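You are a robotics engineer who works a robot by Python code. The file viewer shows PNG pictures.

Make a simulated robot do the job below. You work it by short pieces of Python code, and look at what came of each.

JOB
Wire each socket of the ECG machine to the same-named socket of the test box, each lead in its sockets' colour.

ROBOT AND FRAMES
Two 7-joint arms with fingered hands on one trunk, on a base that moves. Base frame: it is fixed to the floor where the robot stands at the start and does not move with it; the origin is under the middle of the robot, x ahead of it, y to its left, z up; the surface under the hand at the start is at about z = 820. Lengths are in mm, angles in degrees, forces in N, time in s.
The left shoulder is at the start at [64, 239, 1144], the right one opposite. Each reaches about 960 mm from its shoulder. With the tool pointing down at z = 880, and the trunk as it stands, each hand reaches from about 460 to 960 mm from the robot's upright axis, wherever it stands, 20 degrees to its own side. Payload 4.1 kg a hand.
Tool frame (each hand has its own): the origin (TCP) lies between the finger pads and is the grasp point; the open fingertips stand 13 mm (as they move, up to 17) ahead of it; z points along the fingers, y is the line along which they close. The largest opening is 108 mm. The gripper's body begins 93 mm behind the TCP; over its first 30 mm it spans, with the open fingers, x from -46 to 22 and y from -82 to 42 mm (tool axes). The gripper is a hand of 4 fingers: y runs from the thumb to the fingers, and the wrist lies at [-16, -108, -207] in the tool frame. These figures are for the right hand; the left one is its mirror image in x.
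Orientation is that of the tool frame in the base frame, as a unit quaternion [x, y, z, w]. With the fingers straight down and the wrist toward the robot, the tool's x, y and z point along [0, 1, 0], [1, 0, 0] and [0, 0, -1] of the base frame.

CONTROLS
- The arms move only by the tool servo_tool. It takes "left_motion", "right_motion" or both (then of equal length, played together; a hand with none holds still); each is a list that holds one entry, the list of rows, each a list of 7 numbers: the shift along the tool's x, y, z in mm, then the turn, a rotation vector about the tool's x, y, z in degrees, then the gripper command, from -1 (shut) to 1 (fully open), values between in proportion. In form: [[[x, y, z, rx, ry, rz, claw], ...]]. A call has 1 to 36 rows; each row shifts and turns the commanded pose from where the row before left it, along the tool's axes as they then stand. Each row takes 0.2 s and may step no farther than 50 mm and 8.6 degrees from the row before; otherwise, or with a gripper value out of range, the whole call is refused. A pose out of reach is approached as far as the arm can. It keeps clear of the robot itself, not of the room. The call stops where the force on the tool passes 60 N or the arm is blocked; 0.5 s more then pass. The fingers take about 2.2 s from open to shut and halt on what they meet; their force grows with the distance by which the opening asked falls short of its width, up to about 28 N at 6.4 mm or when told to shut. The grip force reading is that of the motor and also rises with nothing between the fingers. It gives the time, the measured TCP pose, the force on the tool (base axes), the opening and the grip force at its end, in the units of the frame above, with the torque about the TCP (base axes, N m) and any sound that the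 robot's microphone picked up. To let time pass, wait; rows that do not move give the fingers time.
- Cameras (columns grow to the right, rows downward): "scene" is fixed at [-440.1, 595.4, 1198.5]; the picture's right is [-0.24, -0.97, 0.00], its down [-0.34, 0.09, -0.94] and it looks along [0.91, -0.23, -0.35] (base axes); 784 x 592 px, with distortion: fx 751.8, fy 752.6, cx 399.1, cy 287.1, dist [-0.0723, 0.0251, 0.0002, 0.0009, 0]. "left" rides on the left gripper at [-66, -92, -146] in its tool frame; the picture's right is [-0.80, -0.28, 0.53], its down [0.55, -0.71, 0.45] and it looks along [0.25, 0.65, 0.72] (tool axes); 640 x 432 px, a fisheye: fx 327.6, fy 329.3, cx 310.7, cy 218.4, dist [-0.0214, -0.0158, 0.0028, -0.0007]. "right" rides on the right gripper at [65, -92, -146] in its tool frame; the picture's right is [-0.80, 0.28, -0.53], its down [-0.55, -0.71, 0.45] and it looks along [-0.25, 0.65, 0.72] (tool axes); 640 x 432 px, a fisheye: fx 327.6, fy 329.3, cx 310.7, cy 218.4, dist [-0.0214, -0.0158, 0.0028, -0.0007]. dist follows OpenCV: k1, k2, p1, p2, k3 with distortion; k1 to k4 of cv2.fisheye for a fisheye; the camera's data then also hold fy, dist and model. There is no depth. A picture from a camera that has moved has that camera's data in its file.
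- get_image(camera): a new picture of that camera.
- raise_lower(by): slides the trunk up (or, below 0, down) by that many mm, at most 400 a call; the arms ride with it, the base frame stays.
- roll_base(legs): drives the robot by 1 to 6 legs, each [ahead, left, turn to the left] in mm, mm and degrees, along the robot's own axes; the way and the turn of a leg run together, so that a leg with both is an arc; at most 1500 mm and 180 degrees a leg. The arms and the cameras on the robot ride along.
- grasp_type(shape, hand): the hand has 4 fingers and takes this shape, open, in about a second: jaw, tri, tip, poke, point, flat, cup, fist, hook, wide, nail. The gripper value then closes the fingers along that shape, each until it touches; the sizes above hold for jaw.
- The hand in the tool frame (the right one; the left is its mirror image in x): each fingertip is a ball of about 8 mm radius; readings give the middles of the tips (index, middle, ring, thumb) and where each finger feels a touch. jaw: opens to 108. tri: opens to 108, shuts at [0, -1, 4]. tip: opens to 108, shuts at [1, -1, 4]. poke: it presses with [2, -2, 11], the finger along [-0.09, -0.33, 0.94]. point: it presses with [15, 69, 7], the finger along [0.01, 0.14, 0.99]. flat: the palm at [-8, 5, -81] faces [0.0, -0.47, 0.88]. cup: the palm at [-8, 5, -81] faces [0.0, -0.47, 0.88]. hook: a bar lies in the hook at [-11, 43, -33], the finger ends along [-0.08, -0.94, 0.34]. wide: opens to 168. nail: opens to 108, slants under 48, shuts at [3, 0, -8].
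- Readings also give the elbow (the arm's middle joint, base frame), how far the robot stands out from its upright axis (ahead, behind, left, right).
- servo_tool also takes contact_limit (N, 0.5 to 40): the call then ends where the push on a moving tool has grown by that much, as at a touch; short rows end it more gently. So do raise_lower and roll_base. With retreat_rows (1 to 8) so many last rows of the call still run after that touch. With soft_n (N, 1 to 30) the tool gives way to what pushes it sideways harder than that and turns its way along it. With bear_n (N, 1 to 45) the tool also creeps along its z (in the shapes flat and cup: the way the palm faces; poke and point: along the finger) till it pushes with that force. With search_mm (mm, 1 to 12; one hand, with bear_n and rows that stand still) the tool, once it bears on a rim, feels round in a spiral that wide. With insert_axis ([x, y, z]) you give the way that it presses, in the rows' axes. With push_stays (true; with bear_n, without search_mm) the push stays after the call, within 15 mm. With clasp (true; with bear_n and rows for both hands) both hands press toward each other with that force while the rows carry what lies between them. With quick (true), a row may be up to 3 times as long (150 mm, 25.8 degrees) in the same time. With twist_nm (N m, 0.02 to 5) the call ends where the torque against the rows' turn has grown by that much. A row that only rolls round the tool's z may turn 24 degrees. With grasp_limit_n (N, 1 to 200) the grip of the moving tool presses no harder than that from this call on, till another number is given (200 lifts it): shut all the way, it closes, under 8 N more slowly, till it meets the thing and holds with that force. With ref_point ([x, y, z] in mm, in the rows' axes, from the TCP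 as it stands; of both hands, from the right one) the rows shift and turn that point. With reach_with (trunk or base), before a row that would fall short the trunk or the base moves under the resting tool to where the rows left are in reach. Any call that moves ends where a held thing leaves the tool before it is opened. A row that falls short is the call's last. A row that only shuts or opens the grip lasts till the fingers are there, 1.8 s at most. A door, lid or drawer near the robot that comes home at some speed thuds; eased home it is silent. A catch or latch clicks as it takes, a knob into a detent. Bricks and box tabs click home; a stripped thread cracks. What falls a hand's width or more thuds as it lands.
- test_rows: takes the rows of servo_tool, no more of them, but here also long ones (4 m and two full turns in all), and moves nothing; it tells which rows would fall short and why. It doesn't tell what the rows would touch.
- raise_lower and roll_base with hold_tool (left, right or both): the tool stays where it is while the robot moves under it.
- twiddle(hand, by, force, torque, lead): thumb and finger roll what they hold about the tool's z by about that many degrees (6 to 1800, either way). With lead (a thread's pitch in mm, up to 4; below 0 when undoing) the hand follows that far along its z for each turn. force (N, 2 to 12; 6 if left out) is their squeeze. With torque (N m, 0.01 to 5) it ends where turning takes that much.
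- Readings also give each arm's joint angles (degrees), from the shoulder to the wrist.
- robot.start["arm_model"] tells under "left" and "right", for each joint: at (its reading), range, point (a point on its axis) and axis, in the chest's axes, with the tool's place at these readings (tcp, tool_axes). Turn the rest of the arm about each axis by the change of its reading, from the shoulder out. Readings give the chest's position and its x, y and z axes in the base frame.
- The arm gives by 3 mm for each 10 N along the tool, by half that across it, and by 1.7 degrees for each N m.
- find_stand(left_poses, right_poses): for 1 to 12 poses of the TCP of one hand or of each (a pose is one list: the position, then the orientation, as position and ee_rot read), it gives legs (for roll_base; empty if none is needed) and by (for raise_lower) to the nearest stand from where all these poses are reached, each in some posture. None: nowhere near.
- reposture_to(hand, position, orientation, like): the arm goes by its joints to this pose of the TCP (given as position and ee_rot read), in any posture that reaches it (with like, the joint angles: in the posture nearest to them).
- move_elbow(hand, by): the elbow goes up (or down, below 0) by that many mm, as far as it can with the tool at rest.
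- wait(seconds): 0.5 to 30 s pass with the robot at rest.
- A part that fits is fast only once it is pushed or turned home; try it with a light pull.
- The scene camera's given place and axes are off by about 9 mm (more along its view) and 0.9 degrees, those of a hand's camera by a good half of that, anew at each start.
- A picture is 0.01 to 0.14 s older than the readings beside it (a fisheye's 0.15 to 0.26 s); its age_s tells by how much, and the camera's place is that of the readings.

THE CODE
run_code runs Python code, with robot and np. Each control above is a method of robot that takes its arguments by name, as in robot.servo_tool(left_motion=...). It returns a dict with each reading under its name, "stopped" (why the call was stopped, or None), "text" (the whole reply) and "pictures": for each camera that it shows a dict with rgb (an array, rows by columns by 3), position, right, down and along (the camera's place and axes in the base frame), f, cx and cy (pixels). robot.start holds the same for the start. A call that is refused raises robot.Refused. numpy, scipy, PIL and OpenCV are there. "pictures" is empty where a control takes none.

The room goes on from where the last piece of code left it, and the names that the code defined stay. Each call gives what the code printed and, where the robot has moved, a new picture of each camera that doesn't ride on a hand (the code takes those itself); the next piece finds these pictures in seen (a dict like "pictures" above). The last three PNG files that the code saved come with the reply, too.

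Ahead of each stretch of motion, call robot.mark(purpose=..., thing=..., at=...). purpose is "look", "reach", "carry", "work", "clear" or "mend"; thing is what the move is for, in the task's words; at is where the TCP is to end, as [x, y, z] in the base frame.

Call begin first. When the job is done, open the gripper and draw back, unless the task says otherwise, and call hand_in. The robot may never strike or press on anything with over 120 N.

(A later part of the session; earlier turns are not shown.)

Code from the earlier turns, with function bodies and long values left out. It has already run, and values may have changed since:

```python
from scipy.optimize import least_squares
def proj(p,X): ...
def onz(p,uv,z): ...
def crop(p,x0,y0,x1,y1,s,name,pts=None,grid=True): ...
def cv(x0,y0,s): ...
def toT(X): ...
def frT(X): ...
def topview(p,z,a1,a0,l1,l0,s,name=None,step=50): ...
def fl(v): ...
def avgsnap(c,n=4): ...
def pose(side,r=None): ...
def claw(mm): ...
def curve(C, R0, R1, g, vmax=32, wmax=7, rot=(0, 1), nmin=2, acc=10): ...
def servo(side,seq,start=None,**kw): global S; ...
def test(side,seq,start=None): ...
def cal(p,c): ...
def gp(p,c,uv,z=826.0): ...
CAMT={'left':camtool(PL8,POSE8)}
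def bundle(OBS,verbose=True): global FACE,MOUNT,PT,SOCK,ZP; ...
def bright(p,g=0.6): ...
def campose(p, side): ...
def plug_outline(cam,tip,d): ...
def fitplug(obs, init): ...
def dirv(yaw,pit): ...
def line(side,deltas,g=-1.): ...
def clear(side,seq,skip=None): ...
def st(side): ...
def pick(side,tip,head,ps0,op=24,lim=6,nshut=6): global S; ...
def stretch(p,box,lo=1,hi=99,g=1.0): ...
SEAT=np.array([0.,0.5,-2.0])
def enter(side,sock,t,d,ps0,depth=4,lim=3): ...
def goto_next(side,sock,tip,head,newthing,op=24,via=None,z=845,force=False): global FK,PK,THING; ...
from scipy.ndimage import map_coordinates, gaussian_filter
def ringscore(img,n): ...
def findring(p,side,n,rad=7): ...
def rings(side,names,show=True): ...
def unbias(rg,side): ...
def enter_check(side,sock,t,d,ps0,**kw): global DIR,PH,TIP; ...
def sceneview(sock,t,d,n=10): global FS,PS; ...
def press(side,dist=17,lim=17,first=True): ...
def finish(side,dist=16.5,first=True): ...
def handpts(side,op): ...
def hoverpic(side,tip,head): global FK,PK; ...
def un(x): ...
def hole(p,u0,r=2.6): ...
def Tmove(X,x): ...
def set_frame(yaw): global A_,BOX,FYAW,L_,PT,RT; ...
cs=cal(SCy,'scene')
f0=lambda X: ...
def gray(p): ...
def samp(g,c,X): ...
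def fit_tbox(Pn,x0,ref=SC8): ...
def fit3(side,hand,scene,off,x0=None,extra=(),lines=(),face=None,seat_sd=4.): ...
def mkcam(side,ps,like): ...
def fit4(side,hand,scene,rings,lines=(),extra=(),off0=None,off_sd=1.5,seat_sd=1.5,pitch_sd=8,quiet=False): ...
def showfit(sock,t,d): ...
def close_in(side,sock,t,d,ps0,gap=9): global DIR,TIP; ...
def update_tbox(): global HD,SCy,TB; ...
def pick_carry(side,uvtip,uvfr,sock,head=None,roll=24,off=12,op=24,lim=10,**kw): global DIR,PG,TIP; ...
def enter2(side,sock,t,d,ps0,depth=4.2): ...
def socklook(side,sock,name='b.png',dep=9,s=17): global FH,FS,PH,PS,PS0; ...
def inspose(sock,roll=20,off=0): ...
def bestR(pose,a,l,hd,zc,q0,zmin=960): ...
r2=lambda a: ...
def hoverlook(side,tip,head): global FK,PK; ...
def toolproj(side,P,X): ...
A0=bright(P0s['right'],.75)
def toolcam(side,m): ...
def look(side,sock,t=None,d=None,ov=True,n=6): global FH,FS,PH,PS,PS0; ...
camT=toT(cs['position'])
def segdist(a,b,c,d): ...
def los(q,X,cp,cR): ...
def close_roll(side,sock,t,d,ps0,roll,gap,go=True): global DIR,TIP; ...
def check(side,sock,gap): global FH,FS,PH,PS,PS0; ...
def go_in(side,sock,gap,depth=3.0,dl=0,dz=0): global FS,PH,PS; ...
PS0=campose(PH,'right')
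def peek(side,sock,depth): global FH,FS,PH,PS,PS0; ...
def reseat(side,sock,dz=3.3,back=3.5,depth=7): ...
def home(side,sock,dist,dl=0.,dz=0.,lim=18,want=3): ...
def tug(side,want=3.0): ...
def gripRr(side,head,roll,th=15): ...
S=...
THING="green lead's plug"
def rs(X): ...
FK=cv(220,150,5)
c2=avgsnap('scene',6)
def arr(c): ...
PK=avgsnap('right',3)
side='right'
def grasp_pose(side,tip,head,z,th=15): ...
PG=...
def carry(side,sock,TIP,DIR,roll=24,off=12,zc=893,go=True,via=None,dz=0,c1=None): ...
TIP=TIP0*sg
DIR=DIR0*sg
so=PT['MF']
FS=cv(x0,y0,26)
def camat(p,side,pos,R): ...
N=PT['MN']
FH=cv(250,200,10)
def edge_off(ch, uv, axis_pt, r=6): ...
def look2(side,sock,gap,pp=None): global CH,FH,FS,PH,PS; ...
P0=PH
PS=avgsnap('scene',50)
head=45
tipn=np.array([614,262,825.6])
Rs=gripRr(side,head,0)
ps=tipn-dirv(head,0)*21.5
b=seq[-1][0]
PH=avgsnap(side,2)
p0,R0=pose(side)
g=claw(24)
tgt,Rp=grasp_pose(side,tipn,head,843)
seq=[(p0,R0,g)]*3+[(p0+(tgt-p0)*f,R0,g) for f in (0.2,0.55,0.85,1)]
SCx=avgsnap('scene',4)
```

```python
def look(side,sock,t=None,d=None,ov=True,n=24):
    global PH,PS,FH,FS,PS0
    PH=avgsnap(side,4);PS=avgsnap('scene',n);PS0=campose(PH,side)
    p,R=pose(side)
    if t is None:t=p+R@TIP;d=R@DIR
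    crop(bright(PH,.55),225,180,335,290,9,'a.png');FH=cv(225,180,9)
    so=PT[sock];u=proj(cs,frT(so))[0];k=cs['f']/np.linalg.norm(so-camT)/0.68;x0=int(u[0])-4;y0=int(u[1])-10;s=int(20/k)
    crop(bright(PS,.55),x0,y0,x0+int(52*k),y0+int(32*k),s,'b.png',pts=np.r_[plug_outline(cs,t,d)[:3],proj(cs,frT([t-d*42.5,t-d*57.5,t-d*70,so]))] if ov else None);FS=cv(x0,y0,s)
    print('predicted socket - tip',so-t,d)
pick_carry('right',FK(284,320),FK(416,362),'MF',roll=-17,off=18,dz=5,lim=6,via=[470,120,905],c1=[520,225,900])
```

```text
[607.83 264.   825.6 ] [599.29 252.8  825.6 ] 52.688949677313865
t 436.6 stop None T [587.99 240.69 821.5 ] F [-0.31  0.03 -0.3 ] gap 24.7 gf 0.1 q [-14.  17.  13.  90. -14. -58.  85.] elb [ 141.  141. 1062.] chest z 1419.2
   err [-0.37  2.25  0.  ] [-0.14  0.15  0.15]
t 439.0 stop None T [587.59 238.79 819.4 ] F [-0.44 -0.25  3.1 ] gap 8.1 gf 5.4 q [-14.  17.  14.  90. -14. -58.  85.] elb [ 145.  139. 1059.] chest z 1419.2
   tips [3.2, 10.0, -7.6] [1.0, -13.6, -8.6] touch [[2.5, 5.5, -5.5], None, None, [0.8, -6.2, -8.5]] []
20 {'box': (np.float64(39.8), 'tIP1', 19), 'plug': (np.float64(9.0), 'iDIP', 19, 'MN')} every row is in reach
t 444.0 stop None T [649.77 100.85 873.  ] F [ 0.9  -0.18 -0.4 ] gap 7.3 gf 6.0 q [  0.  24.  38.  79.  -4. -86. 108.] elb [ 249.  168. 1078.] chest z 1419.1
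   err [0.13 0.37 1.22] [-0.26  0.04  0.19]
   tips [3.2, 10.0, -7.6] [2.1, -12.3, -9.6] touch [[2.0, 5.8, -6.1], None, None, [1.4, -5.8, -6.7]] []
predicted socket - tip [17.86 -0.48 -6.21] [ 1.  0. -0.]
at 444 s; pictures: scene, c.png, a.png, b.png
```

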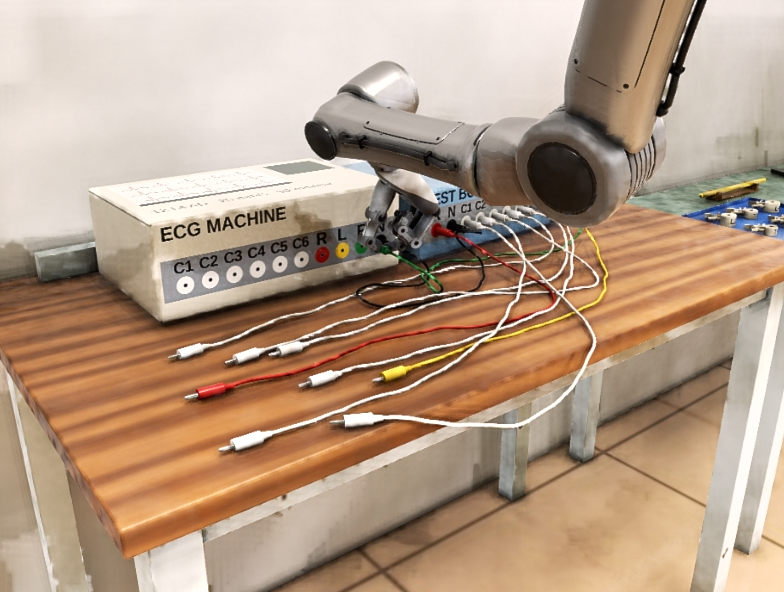

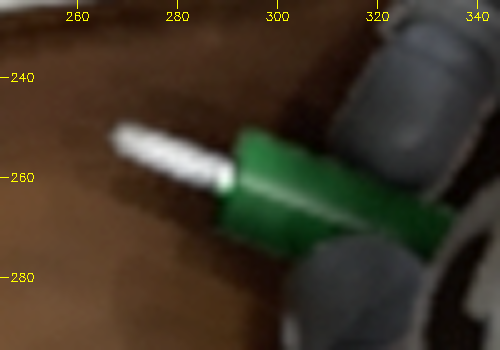

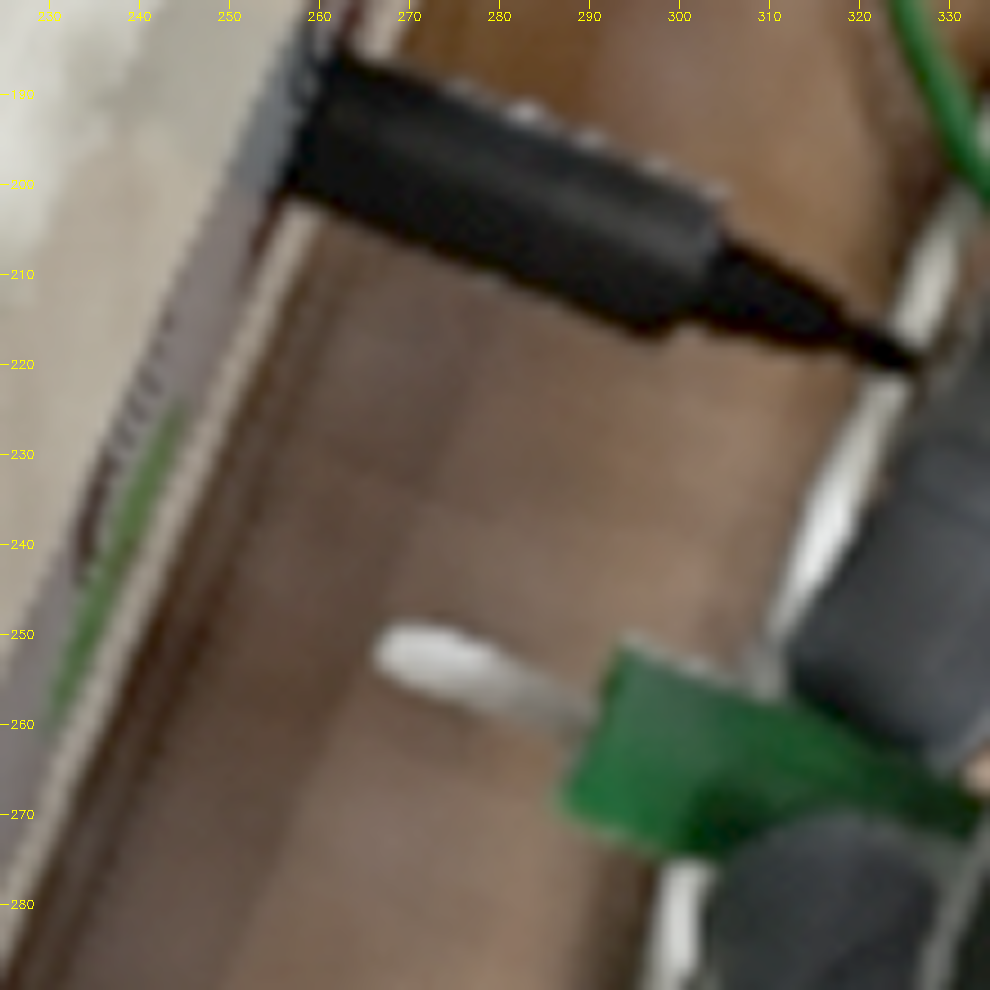

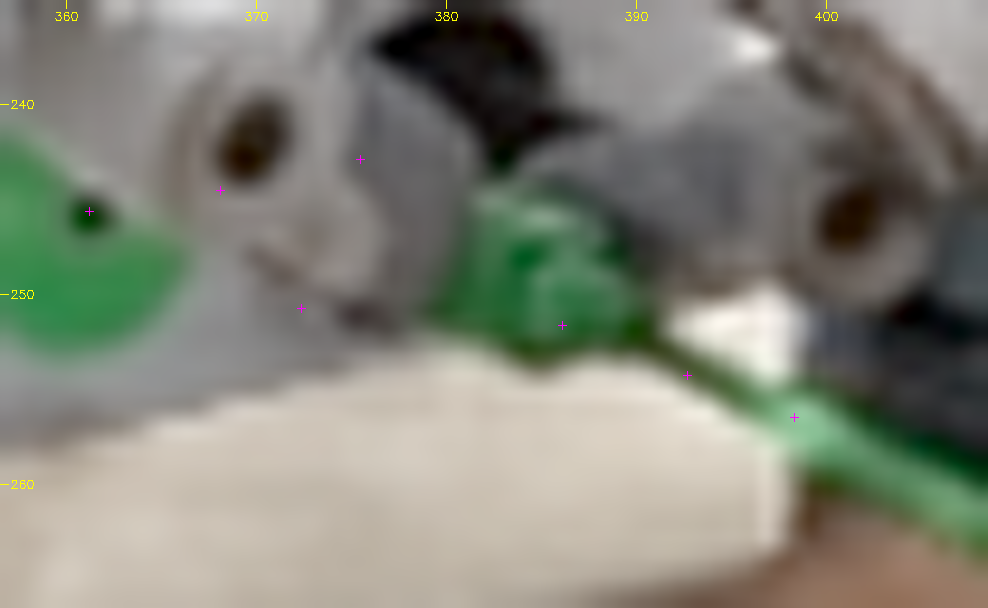

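```python
p,R=pose(side);CH=cal(camat(PH,side,p,R),side)
lo=[edge_off(CH,u,N) for u in [FH(310,203),FH(470,262),FH(610,318)]]
up=[edge_off(CH,u,N) for u in [FH(390,62),FH(555,120),FH(690,172)]]
print('black lo',lo,'\nup',up,'\ncentre',(np.mean([x[0] for x in lo])+np.mean([x[0] for x in up]))/2)
print('relief/cable',edge_off(CH,FH(840,333),N),edge_off(CH,FH(760,295),N))
print('green ring ends',edge_off(CH,FH(181,403),so),edge_off(CH,FH(52,727),so))
print('pin',edge_off(CH,FH(378,650),so),edge_off(CH,FH(590,728),so))
im=crop(bright(PH,.55),150,170,280,432,4,'a.png',pts=proj(CH,frT([PT[n]+[0,a*0.97,-a*0.25] for n in ('MN','MF','ML','MR','MC6') for a in (-12,0,12)])))
# colour profile along the line of ring centres
ls=np.arange(50,215,0.5)
def prof(p,c,ls,name):
    sc=ringscore(p['rgb'],name);out=[]
    for l in ls:
        uv=proj(c,frT([[699.54+da,l,868.27] for da in np.arange(-3,6,0.5)]));out.append(map_coordinates(sc,[uv[:,1],uv[:,0]],order=1,mode='nearest'))
    return np.array(out)
import matplotlib
print('ok')
```

```text
black lo [(np.float64(5.78), array([ 0.  ,  0.92, -0.39]), np.float64(697.7)), (np.float64(5.26), array([ 0.  ,  0.92, -0.39]), np.float64(686.1)), (np.float64(5.09), array([ 0.  ,  0.92, -0.39]), np.float64(675.8))] 
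up [(np.float64(-5.22), array([ 0.  ,  0.9 , -0.44]), np.float64(696.7)), (np.float64(-5.93), array([ 0.  ,  0.9 , -0.44]), np.float64(684.5)), (np.float64(-6.24), array([ 0.  ,  0.9 , -0.44]), np.float64(674.4))] 
centre -0.2100000000000004
relief/cable (np.float64(-0.07), array([ 0.  ,  0.91, -0.42]), np.float64(660.7)) (np.float64(-0.34), array([ 0.  ,  0.91, -0.42]), np.float64(666.8))
green ring ends (np.float64(-10.49), array([ 0.  ,  0.95, -0.32]), np.float64(700.1)) (np.float64(12.01), array([ 0.  ,  0.98, -0.2 ]), np.float64(699.4))
pin (np.float64(-0.73), array([ 0.  ,  0.96, -0.27]), np.float64(681.9)) (np.float64(-1.27), array([ 0.  ,  0.96, -0.27]), np.float64(667.3))
Traceback (most recent call last):
  File "code218", line 16, in <module>
    import matplotlib
ModuleNotFoundError: No module named 'matplotlib'
at 444 s; pictures: a.png
```

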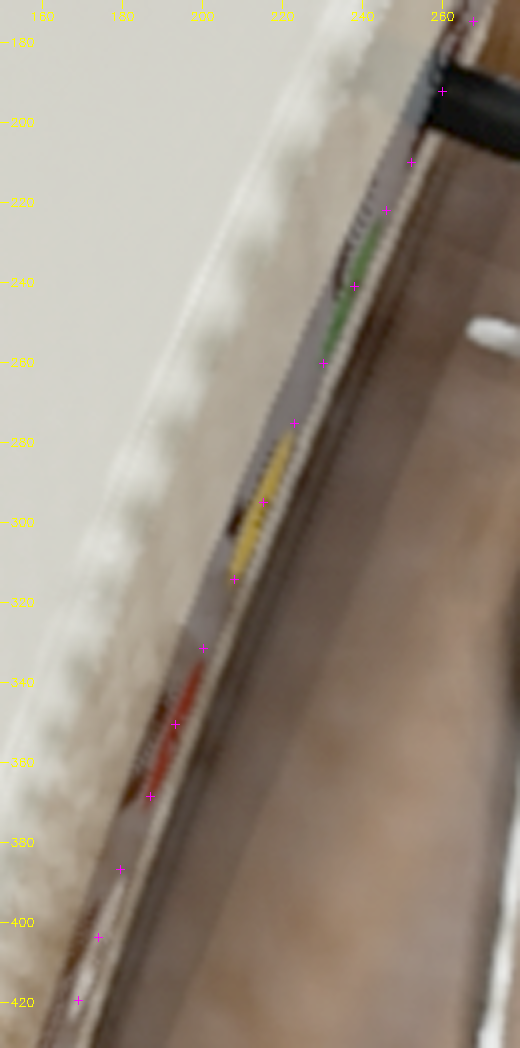

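```python
u=proj(cs,frT(N))[0];x0=int(u[0])-32;y0=int(u[1])-14
pts=np.r_[proj(cs,frT([N,so,N-[28,0,0],N-[43,0,0],N-[28,0,6.7],N-[28,0,-6.7],N+[0,0,11.5],N-[0,0,11.5],so+[0,0,11.5],so-[0,0,11.5]]))]
crop(bright(c2,.5),x0,y0,x0+62,y0+34,18,'b.png',pts=pts);
print(MOUNT['right'],CAMT['right'])
```

```text
[-5.1   4.84 -5.95 -0.08  0.36 -0.17] (array([  65.39,  -90.91, -145.83]), array([[-0.8 , -0.55, -0.25],
       [ 0.28, -0.7 ,  0.65],
       [-0.53,  0.45,  0.72]]))
at 444 s; pictures: b.png
```

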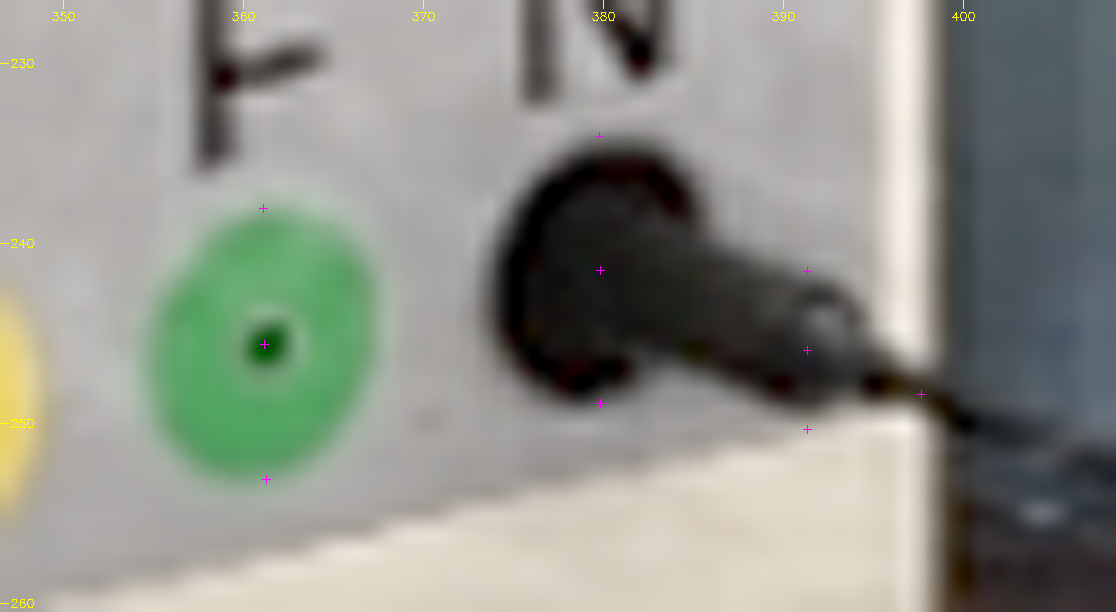

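```python
t=np.array([681.7,so[1]+1.2,so[2]+7.9]);d=dirv(0.5,0)
seq=close_roll(side,'MF',t,d,pose(side),8,5)
print(TIP,DIR)
look2(side,'MF',5)
```

```text
6 {'box': (np.float64(26.6), 'tIP1', 5), 'plug': (np.float64(7.7), 'iDIP', 3, 'MN')} every row is in reach
t 445.8 stop None T [663.67  97.93 863.6 ] F [ 0.77 -0.99  0.2 ] gap 7.4 gf 5.8 q [  4.  25.  25.  65. -26. -85. 120.] elb [ 268.  195. 1081.] chest z 1419.1
   err [ 1.05 -0.59 -1.4 ] [ 0.19 -0.26 -0.16]
   tips [3.2, 10.0, -7.6] [2.1, -12.3, -9.6] touch [[1.8, 5.6, -6.6], None, None, [1.8, -6.4, -6.6]] []
[31.63 -1.78  5.13] [ 0.96 -0.06  0.26]
at 446 s; pictures: scene, b.png, a.png
```

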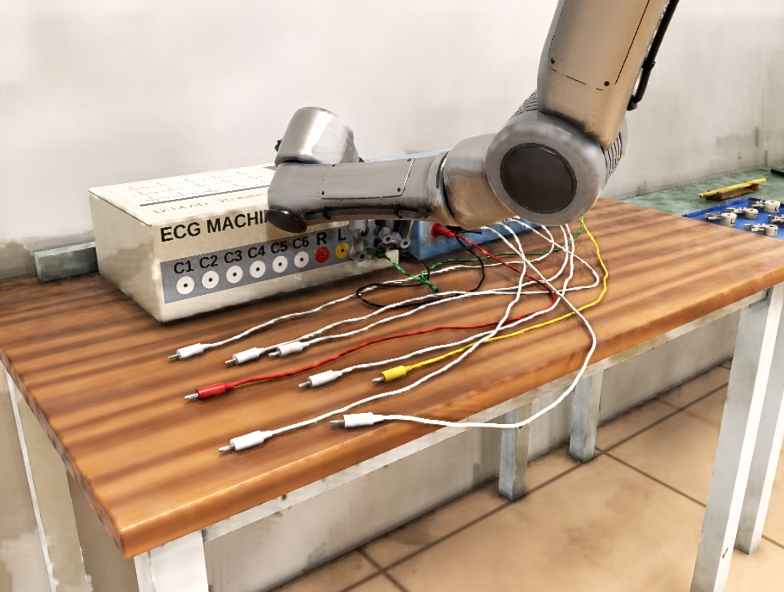

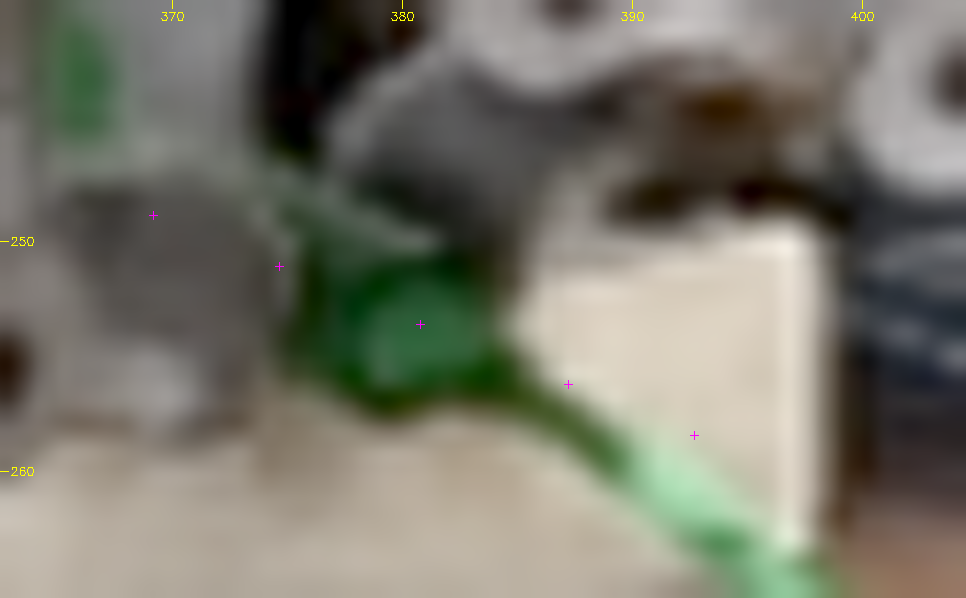

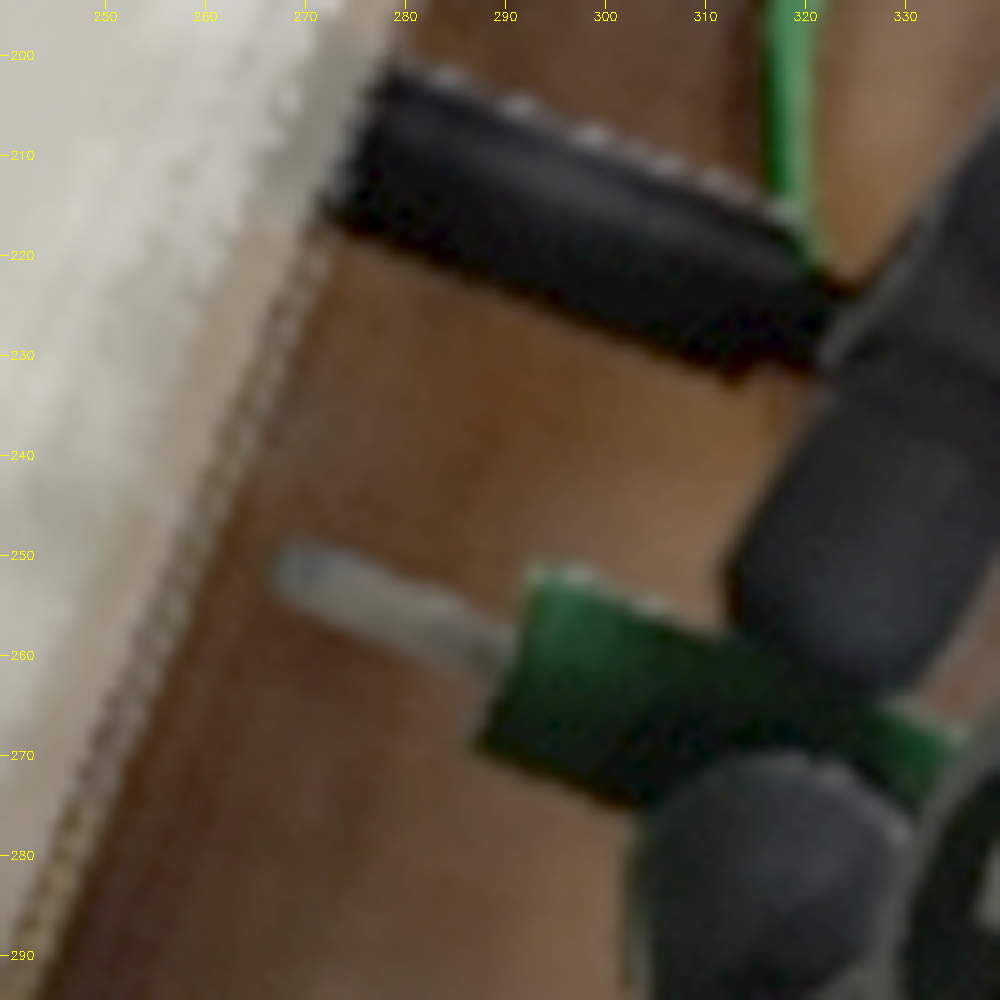

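```python
def fit5(side,sock,nb,lo,up,hand,scene,hlines=(),slines=(),face=(),pitch0=0,pitch_sd=3,off_sd=(1.5,2.5,2.5),rad=5.65):
    # plug pose from: neighbour plug's silhouette (lo/up), own plug points in the hand picture, points and axis points in the scene picture
    p0,R0=pose(side);ch=cal(camat(PH,side,p0,R0),side);so=PT[sock]
    def eo(c,uv,ax):
        x=toT(onz(c,np.array(uv,float),868.3)[0]);o=toT(c['position']);n=np.cross([1,0,0],x-o);n/=np.linalg.norm(n)
        return (o-ax)@n*np.sign(n[1])
    def un(x):
        c=dict(ch);c['position']=ch['position']+frT(x[5:8]);return x[:3],dirv(x[3],x[4]),c
    def ld(cc,t,d,uv):
        a,b=proj(cc,frT([t,t-d*43]));e=(a-b)/np.linalg.norm(a-b);return e[0]*(uv[1]-b[1])-e[1]*(uv[0]-b[0])
    def rs(x):
        t,d,c=un(x);r=[]
        for s,uv,w in hand:r.append((proj(c,frT(t-d*s))[0]-uv)/w)
        for s,uv,w in scene:r.append((proj(cs,frT(t-d*s))[0]-uv)/w)
        for uv,w in hlines:r.append([ld(c,t,d,uv)/w])
        for uv,w in slines:r.append([ld(cs,t,d,uv)/w])
        r.append([(np.mean([eo(c,u,PT[nb]) for u in lo])+np.mean([eo(c,u,PT[nb]) for u in up]))/2/0.25])
        for uv in face:r.append([(toT(onz(c,np.array(uv,float),868.3)[0])[0]-so[0])/0.5])
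        r.append(x[5:8]/np.array(off_sd))
        tt=R0.T@(t-p0-x[5:8]);dt=R0.T@d;q=tt-dt*(tt[0]/dt[0])
        r.append((q[1:]-SEAT[1:])/1.5);r.append([(x[4]-pitch0)/pitch_sd])
        return np.concatenate(r)
    s=least_squares(rs,np.r_[p0+R0@TIP,0,0,0,0,0]);t,d,c=un(s.x);sd=np.sqrt(np.diag(np.linalg.inv(s.jac.T@s.jac)))
    print('socket - tip',so-t,'yaw,pitch',s.x[3:5],'cam off',s.x[5:8],'sd',sd[:5],'\nres',rs(s.x).round(1),'\nin tool (reading)',R0.T@(t-p0),R0.T@d)
    return t,d
lo=[FH(345,225),FH(520,293),FH(690,362)];up=[FH(440,72),FH(600,133),FH(760,195)]
print([edge_off(CH,u,N)[0] for u in lo+up],edge_off(CH,FH(272,566),so),edge_off(CH,FH(503,656),so))
for psd in (1.5,4):
    t,d=fit5(side,'MF','MN',lo,up,[(0,FH(270,566),.6),(14.7,FH(503,656),.5)],[(42.5,FS(400,327),.6),(57.5,FS(525,388),.9)],face=[FH(357,135)],pitch_sd=psd)
```

```text
[np.float64(4.77), np.float64(4.63), np.float64(4.68), np.float64(-6.28), np.float64(-6.5), np.float64(-6.68)] (np.float64(0.14), array([ 0.  ,  0.76, -0.65]), np.float64(695.9)) (np.float64(0.08), array([ 0.  ,  0.76, -0.65]), np.float64(682.2))
socket - tip [ 4.21 -0.68  1.22] yaw,pitch [-0.83 -0.83] cam off [-1.03  2.56  1.17] sd [0.53 1.36 1.32 1.75 1.41] 
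res [-1.  -0.7  0.8  0.5 -0.4  0.5  0.7  0.2 -0.2  0.4 -0.7  1.   0.5  0.2 -0.5 -0.6] 
in tool (reading) [31.38 -3.11  4.84] [ 0.96 -0.05  0.28]
socket - tip [4.33 1.58 3.74] yaw,pitch [-3.56 -3.99] cam off [-1.04  1.98  0.63] sd [0.54 2.14 2.28 2.56 2.69] 
res [-0.7 -0.5  0.5  0.4 -0.2  0.6  0.4 -0.3 -0.1  0.3 -0.7  0.8  0.3  0.2 -0.4 -1. ] 
in tool (reading) [30.63 -1.21  7.53] [ 0.94 -0.01  0.34]
at 446 s; pictures: none, as the robot has not moved
```

```python
def enter(side,sock,gap,dl,dz,depth=6.,lim=3,**kw):
    global P0,A0
    P0=PH;A0=pose(side)[0].copy();tot=gap+depth
    al=list(np.linspace(0,tot,int(np.ceil(tot/1.7))+1)[1:]);k=max(gap-1,1.7)
    seq=line(side,[[a,dl*min(1,a/k),dz*min(1,a/k)] for a in al])
    servo(side,seq,contact_limit=lim,**kw);st(side)
    dep=pose(side)[0][0]-A0[0]-gap;print('depth',dep,'moved',pose(side)[0]-A0)
    look2(side,sock,-dep)
enter(side,'MF',4.2,-0.5,1.3)
```

```text
t 447.2 stop None T [671.59  97.08 866.5 ] F [-2.26  0.33 -0.4 ] gap 7.2 gf 5.6 q [  5.  26.  25.  64. -26. -85. 120.] elb [ 274.  197. 1084.] chest z 1419.1
   err [-2.28 -0.35  1.6 ] [-0.12  0.04  0.09]
   tips [3.2, 10.0, -7.6] [2.1, -12.3, -9.6] touch [[2.2, 4.7, -6.3], None, None, [0.4, -5.8, -6.5]] []
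depth 3.7243564202533888 moved [ 7.92 -0.85  2.9 ]
at 447 s; pictures: scene, b.png, a.png
```

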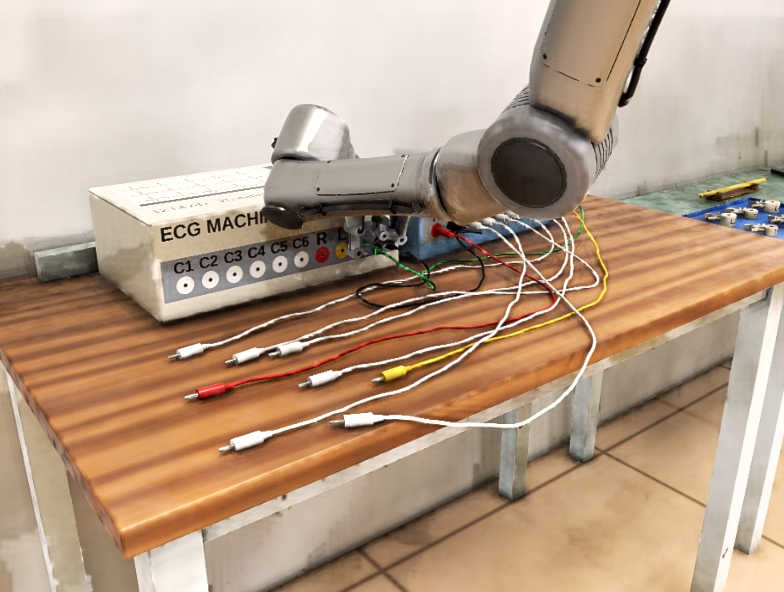

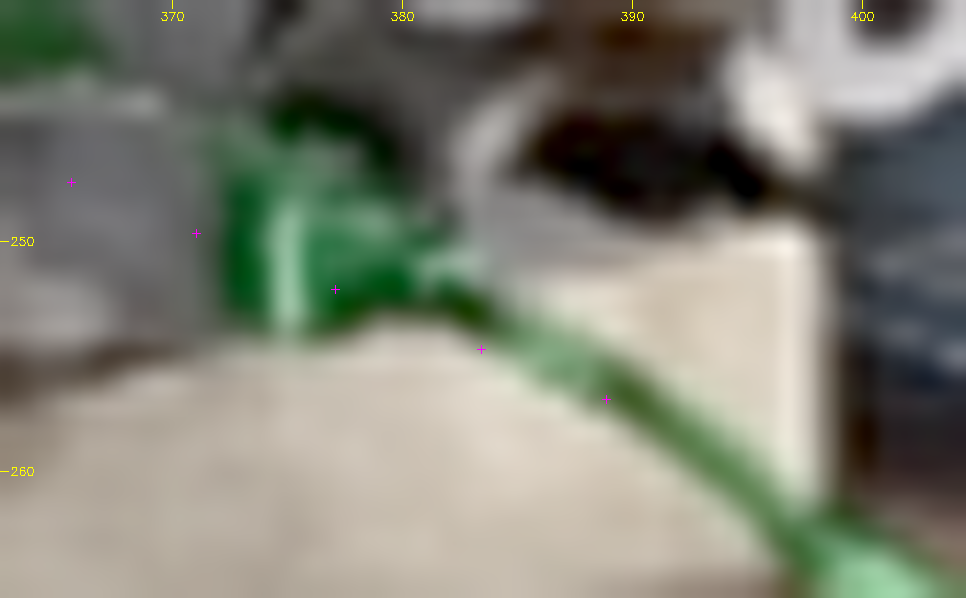

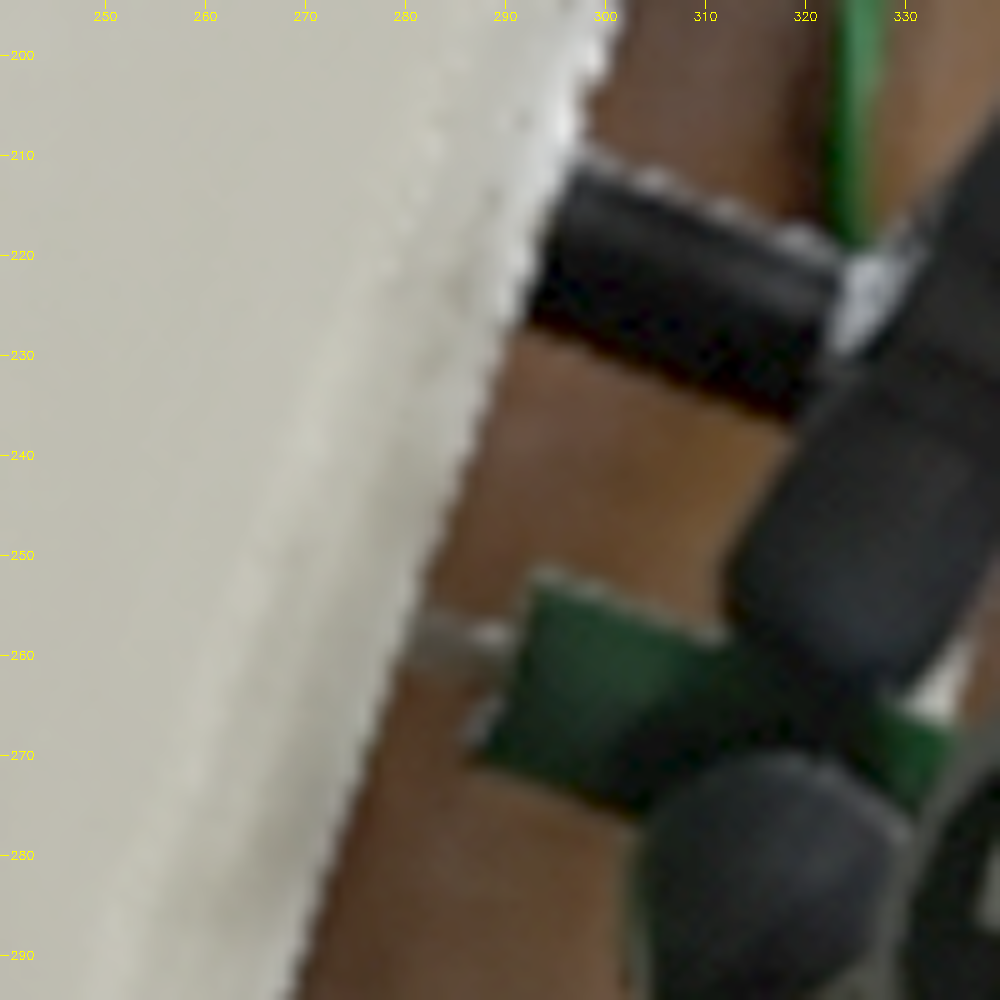

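```python
seq=line(side,[[0,0.2,-0.8],[0.3,0.3,-1.6],[1.2,0.3,-2],[2.5,0.3,-2],[4,0.3,-2],[5.2,0.3,-2]])
servo(side,seq,contact_limit=4.5,grasp_limit_n=11);st(side)
dep=pose(side)[0][0]-A0[0]-4.2;print('depth',dep,pose(side)[0]-A0)
look2(side,'MF',-dep)
```

```text
t 448.7 stop None T [676.02  97.98 863.6 ] F [-5.25  0.23  0.4 ] gap 7.0 gf 11.0 q [  6.  26.  25.  62. -26. -84. 121.] elb [ 282.  200. 1086.] chest z 1418.8
   err [-0.77  0.6  -0.9 ] [ 0.1  -0.15 -0.09]
   tips [3.2, 10.0, -7.6] [2.1, -12.3, -9.6] touch [[1.7, 5.4, -6.3], None, None, [1.2, -6.4, -6.7]] []
depth 8.156695197871318 [12.36  0.05  0.  ]
at 449 s; pictures: scene, b.png, a.png
```

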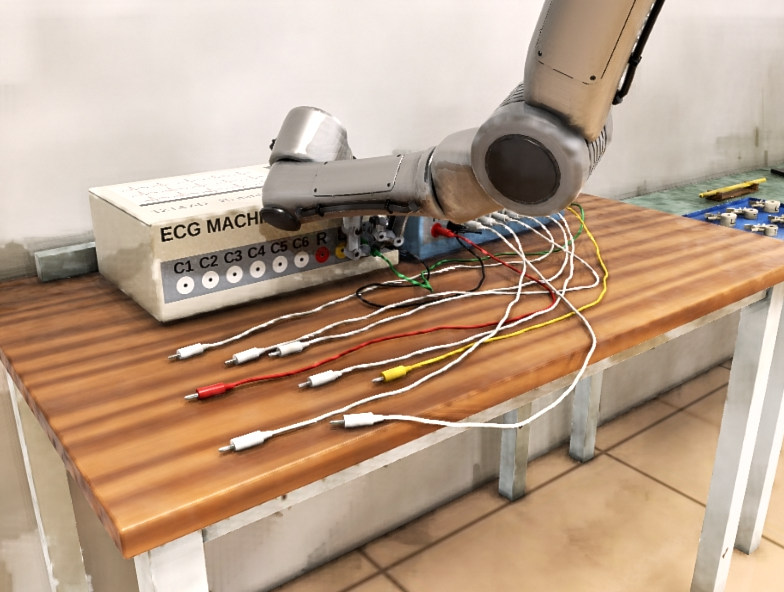

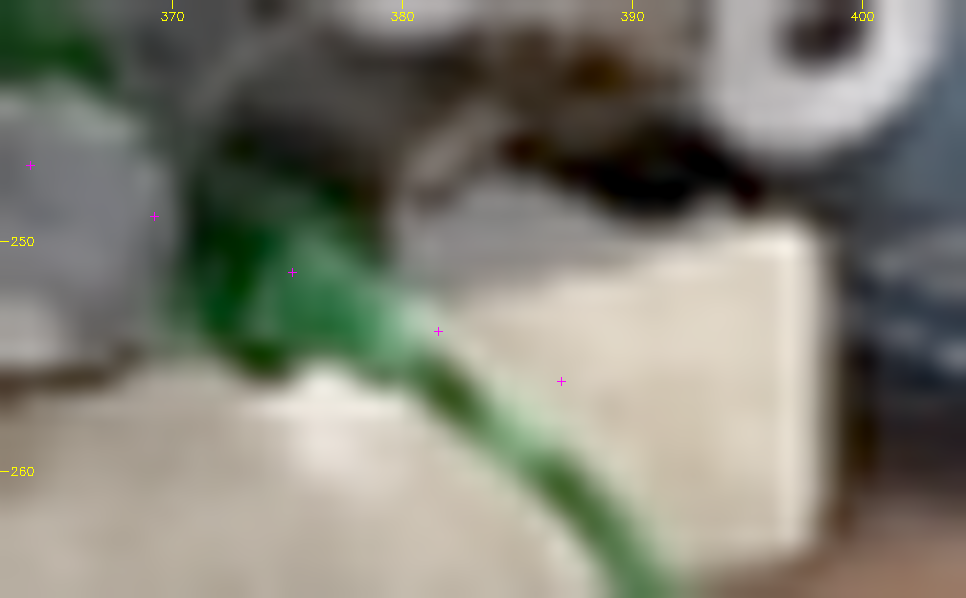

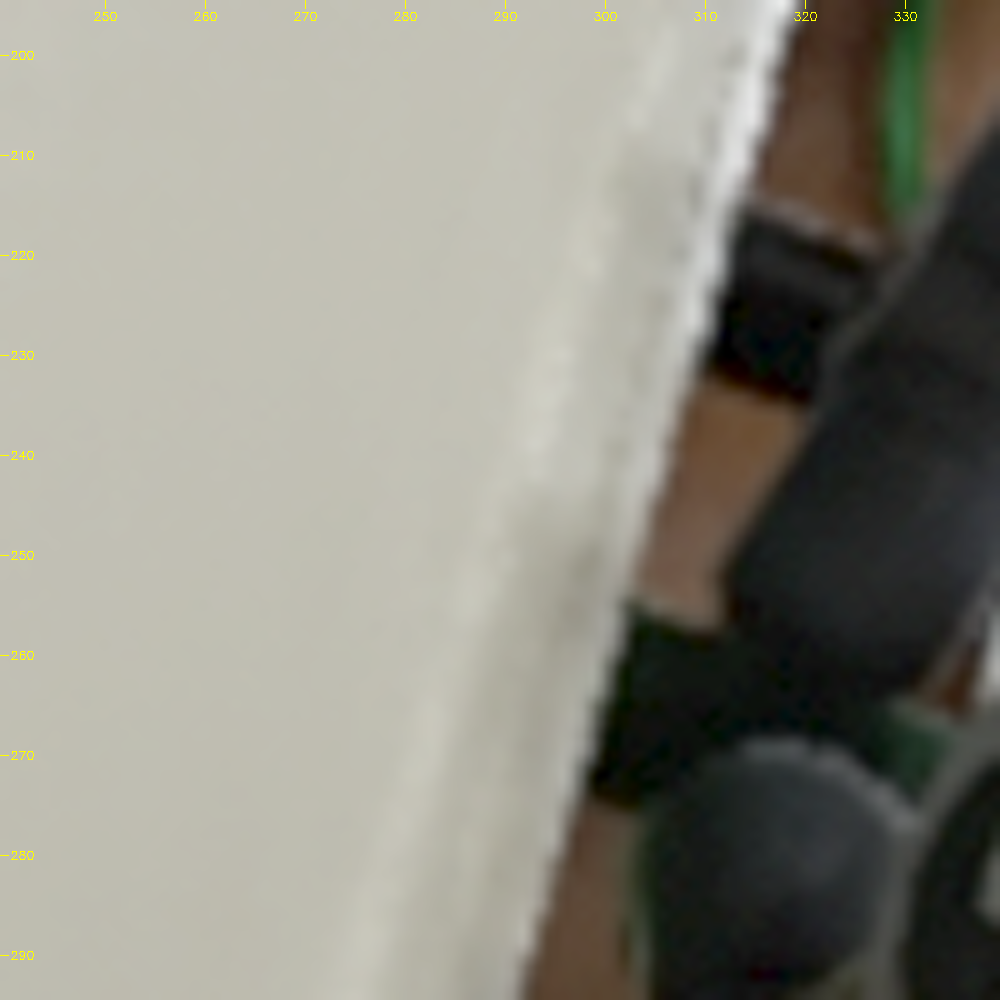

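```python
ok=home(side,'MF',12.5,dl=-0.6,dz=0.3);print(ok)
```

```text
t 450.8 stop None T [683.95  98.87 865.1 ] F [-16.39   0.96   2.6 ] gap 6.2 gf 19.8 q [  7.  27.  25.  59. -26. -83. 121.] elb [ 291.  203. 1091.] chest z 1420.1
   err [-4.57  1.5   1.2 ] [-0.2   0.16 -0.04]
   tips [2.6, 8.8, -7.8] [2.2, -10.3, -8.8] touch [[1.9, 5.8, -7.1], None, None, [1.8, -5.1, -6.0]] ['heard: snap']
t 452.1 stop None T [682.49  98.53 864.9 ] F [ 3.14 -1.05  1.8 ] gap 5.5 gf 20.3 q [  6.  26.  25.  61. -26. -84. 121.] elb [ 287.  200. 1087.] chest z 1419.4
   err [ 8.75 -0.34 -0.2 ] [ 0.21 -0.04  0.14]
   tips [2.6, 8.8, -7.8] [2.2, -10.3, -8.8] touch [[1.5, 4.9, -7.6], None, None, [1.6, -5.5, -5.7]] []
   mean [ 2.25 -0.92  2.21]
moved 1.4602892197714255
True
at 452 s; pictures: scene, a.png, b.png
```

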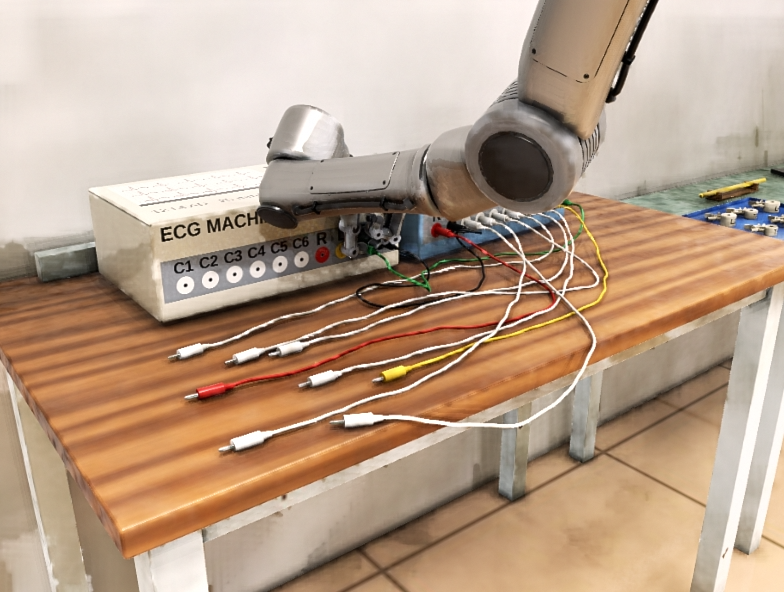

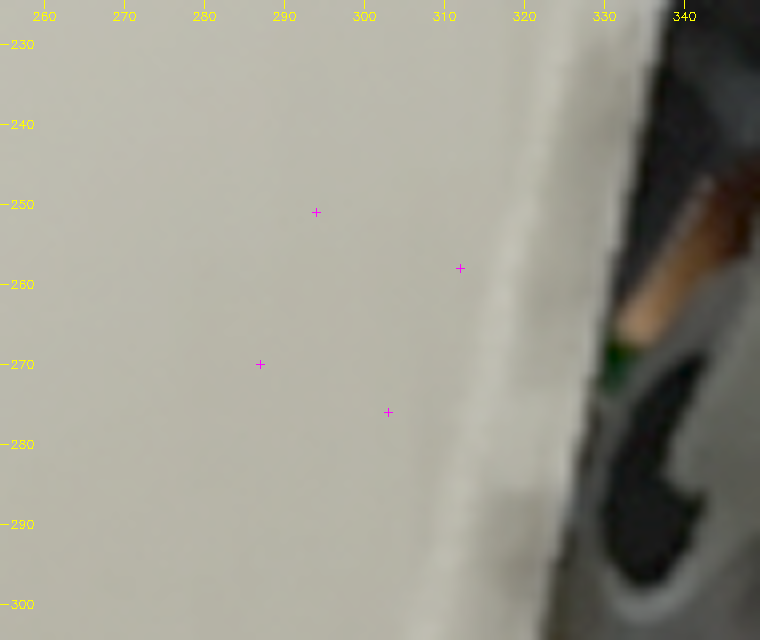

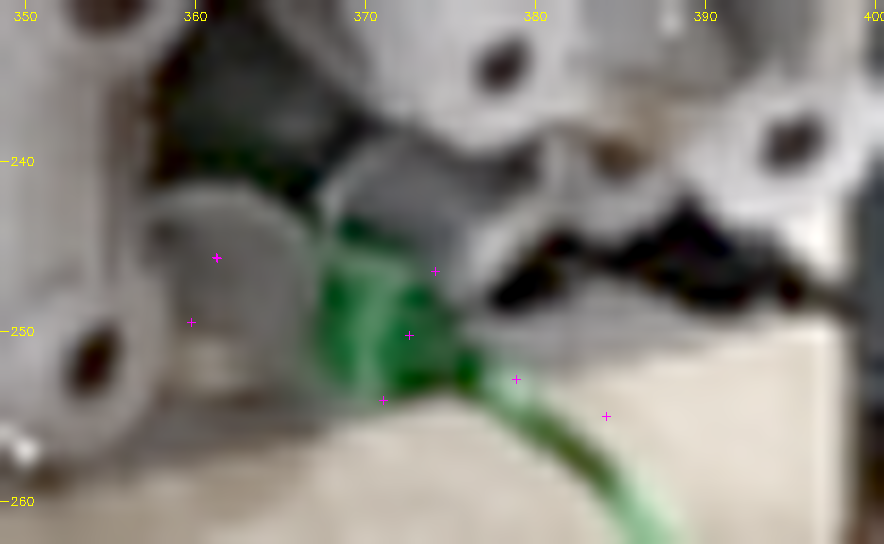

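```python
ONAX={'MF':pose(side)[0]-PT['MF']};print(ONAX)
ok=goto_next(side,'MF',[413,290,825.6],90,"yellow lead's plug",via=[470,230,915])
```

```text
{'MF': array([-17.05,  -0.46,  -3.37])}
24 {'box': (np.float64(5.1), 'tIP1', 0), 'plug': (np.float64(2.7), 'itip', 2, 'MN')} every row is in reach
t 453.6 stop None T [678.73  98.43 877.6 ] F [-0.21 -0.23 -0.5 ] gap 25.1 gf 0.1 q [  6.  26.  26.  64. -26. -86. 119.] elb [ 281.  198. 1087.] chest z 1419.6
   err [-1.25 -2.14 -0.65] [-0.09  0.14 -0.02]
t 458.4 stop None T [410.29 255.22 846.5 ] F [ 0.36  0.06 -0.7 ] gap 24.8 gf 0.0 q [-41.  25.  -3. 114.  -7. -39.  71.] elb [  42.    2. 1146.] chest z 1419.9
   err [-2.71 -2.04  1.5 ] [-0.01  0.23 -0.33]
at 458 s; pictures: scene, a.png, b.png
```

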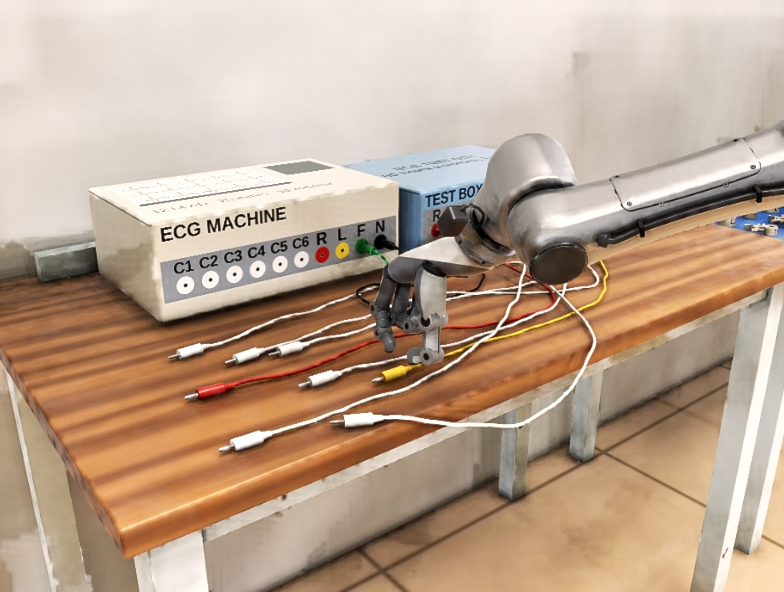

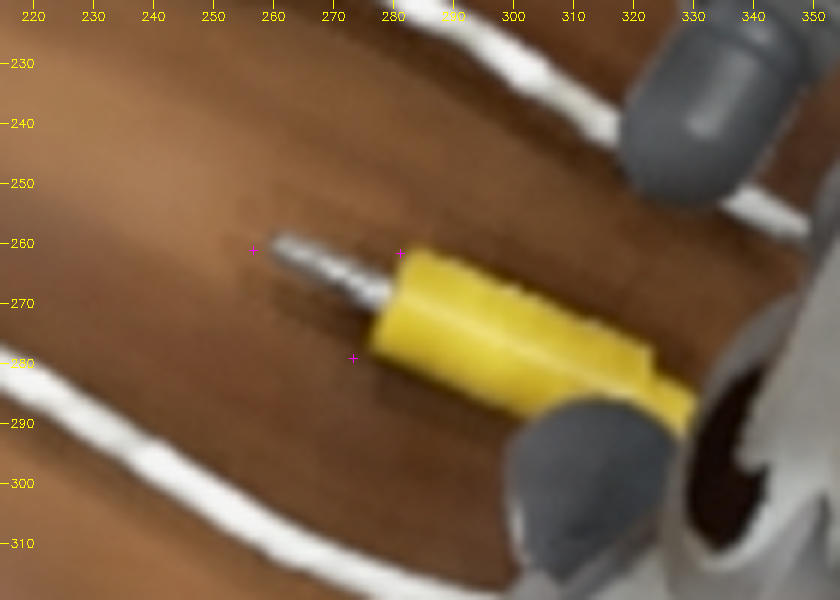

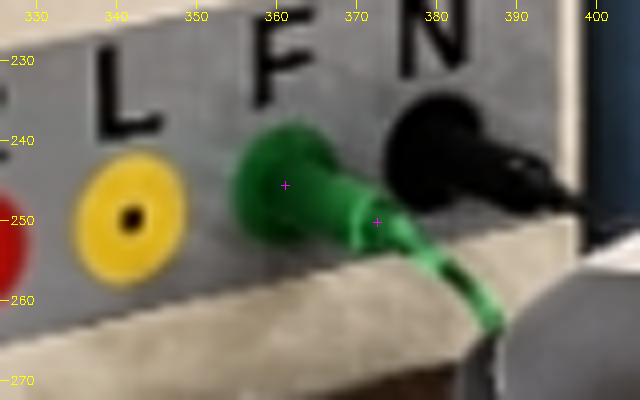

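```python
for uv in [(272,241),(392,299),(650,405)]:print(gp(PK,side,FK(*uv),825.6))
for uv in [(420,10),(610,125),(730,195),(805,232),(250,520),(380,580),(480,600)]:print(gp(PK,side,FK(*uv),821.2))
```

```text
[414.94 288.64 825.6 ]
[414.5  274.76 825.6 ]
[415.19 245.24 825.6 ]
[454.33 284.45 821.2 ]
[450.41 258.66 821.2 ]
[448.22 242.46 821.2 ]
[447.71 232.44 821.2 ]
[386.98 279.3  821.2 ]
[386.62 265.1  821.2 ]
[388.83 254.96 821.2 ]
at 458 s; pictures: none, as the robot has not moved
```

```python
TIPM=np.array([31.6,-1.8,5.1]);DIRM=np.array([0.963,-0.055,0.262]);DIRM/=np.linalg.norm(DIRM)
def pick_go(uvtip,uvfr,sock,head=None,op=22,shift=0.,roll=8,gap=6,**kw):
    global TIP,DIR,PG
    side='right'
    tip=gp(PK,side,uvtip,825.6);fr=gp(PK,side,uvfr,825.6);h=np.degrees(np.arctan2(*(tip-fr)[[1,0]]));print(tip,fr,h)
    if head is None:head=h
    tip=fr+dirv(head,0)*14.7+dirv(head-90,0)*shift
    pick(side,tip,head,campose(PK,side),op=op,lim=6)
    PG=avgsnap(side,3);crop(bright(PG,.55),250,230,340,295,10,'c.png',pts=[[266.4,251.4],[290,260.4]])
    ok=6.0<S[side+'_finger_gap']<10.8 and S[side+'_grasp_force']>2.5
    TIP=TIPM.copy();DIR=DIRM.copy()
    if ok and carry(side,sock,TIP,DIR,roll=roll,off=gap,**kw):look2(side,sock,gap)
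pick_go(FK(272,241),FK(392,299),'ML',head=89.5,op=20,shift=0.8,via=[565,140,890],c1=[425,245,905])
```

```text
[414.94 288.64 825.6 ] [414.5  274.76 825.6 ] 88.1962247073521
t 459.6 stop None T [416.34 258.57 821.6 ] F [-0.15  0.4   0.6 ] gap 20.6 gf 0.1 q [-39.  23.  -3. 109.  -8. -36.  70.] elb [  43.   15. 1135.] chest z 1419.9
   err [1.19 1.86 0.1 ] [-0.01  0.23  0.17]
t 461.9 stop None T [415.53 259.47 819.4 ] F [ 0.99 -0.98  2.6 ] gap 6.6 gf 6.3 q [-39.  23.  -3. 108.  -8. -36.  70.] elb [  41.   16. 1132.] chest z 1419.9
   tips [2.8, 11.0, -7.9] [2.2, -12.3, -9.1] touch [[1.9, 5.5, -5.7], None, None, [0.2, -6.3, -7.0]] []
26 {'box': (np.float64(27.6), 'tIP1', 25), 'plug': (np.float64(8.3), 'iDIP', 25, 'MF')} every row is in reach
t 468.3 stop None T [661.25 133.05 865.6 ] F [ 1.14 -0.39 -0.5 ] gap 6.9 gf 2.8 q [  7.  21.  27.  66. -31. -87. 119.] elb [ 263.  221. 1078.] chest z 1420.3
   err [-0.4   0.57  0.66] [ 0.18 -0.03  0.14]
   tips [3.6, 11.1, -6.8] [2.2, -12.3, -9.1] touch [[2.1, 6.7, -5.1], None, None, [1.6, -5.0, -7.7]] []
at 468 s; pictures: scene, c.png, b.png, a.png
```

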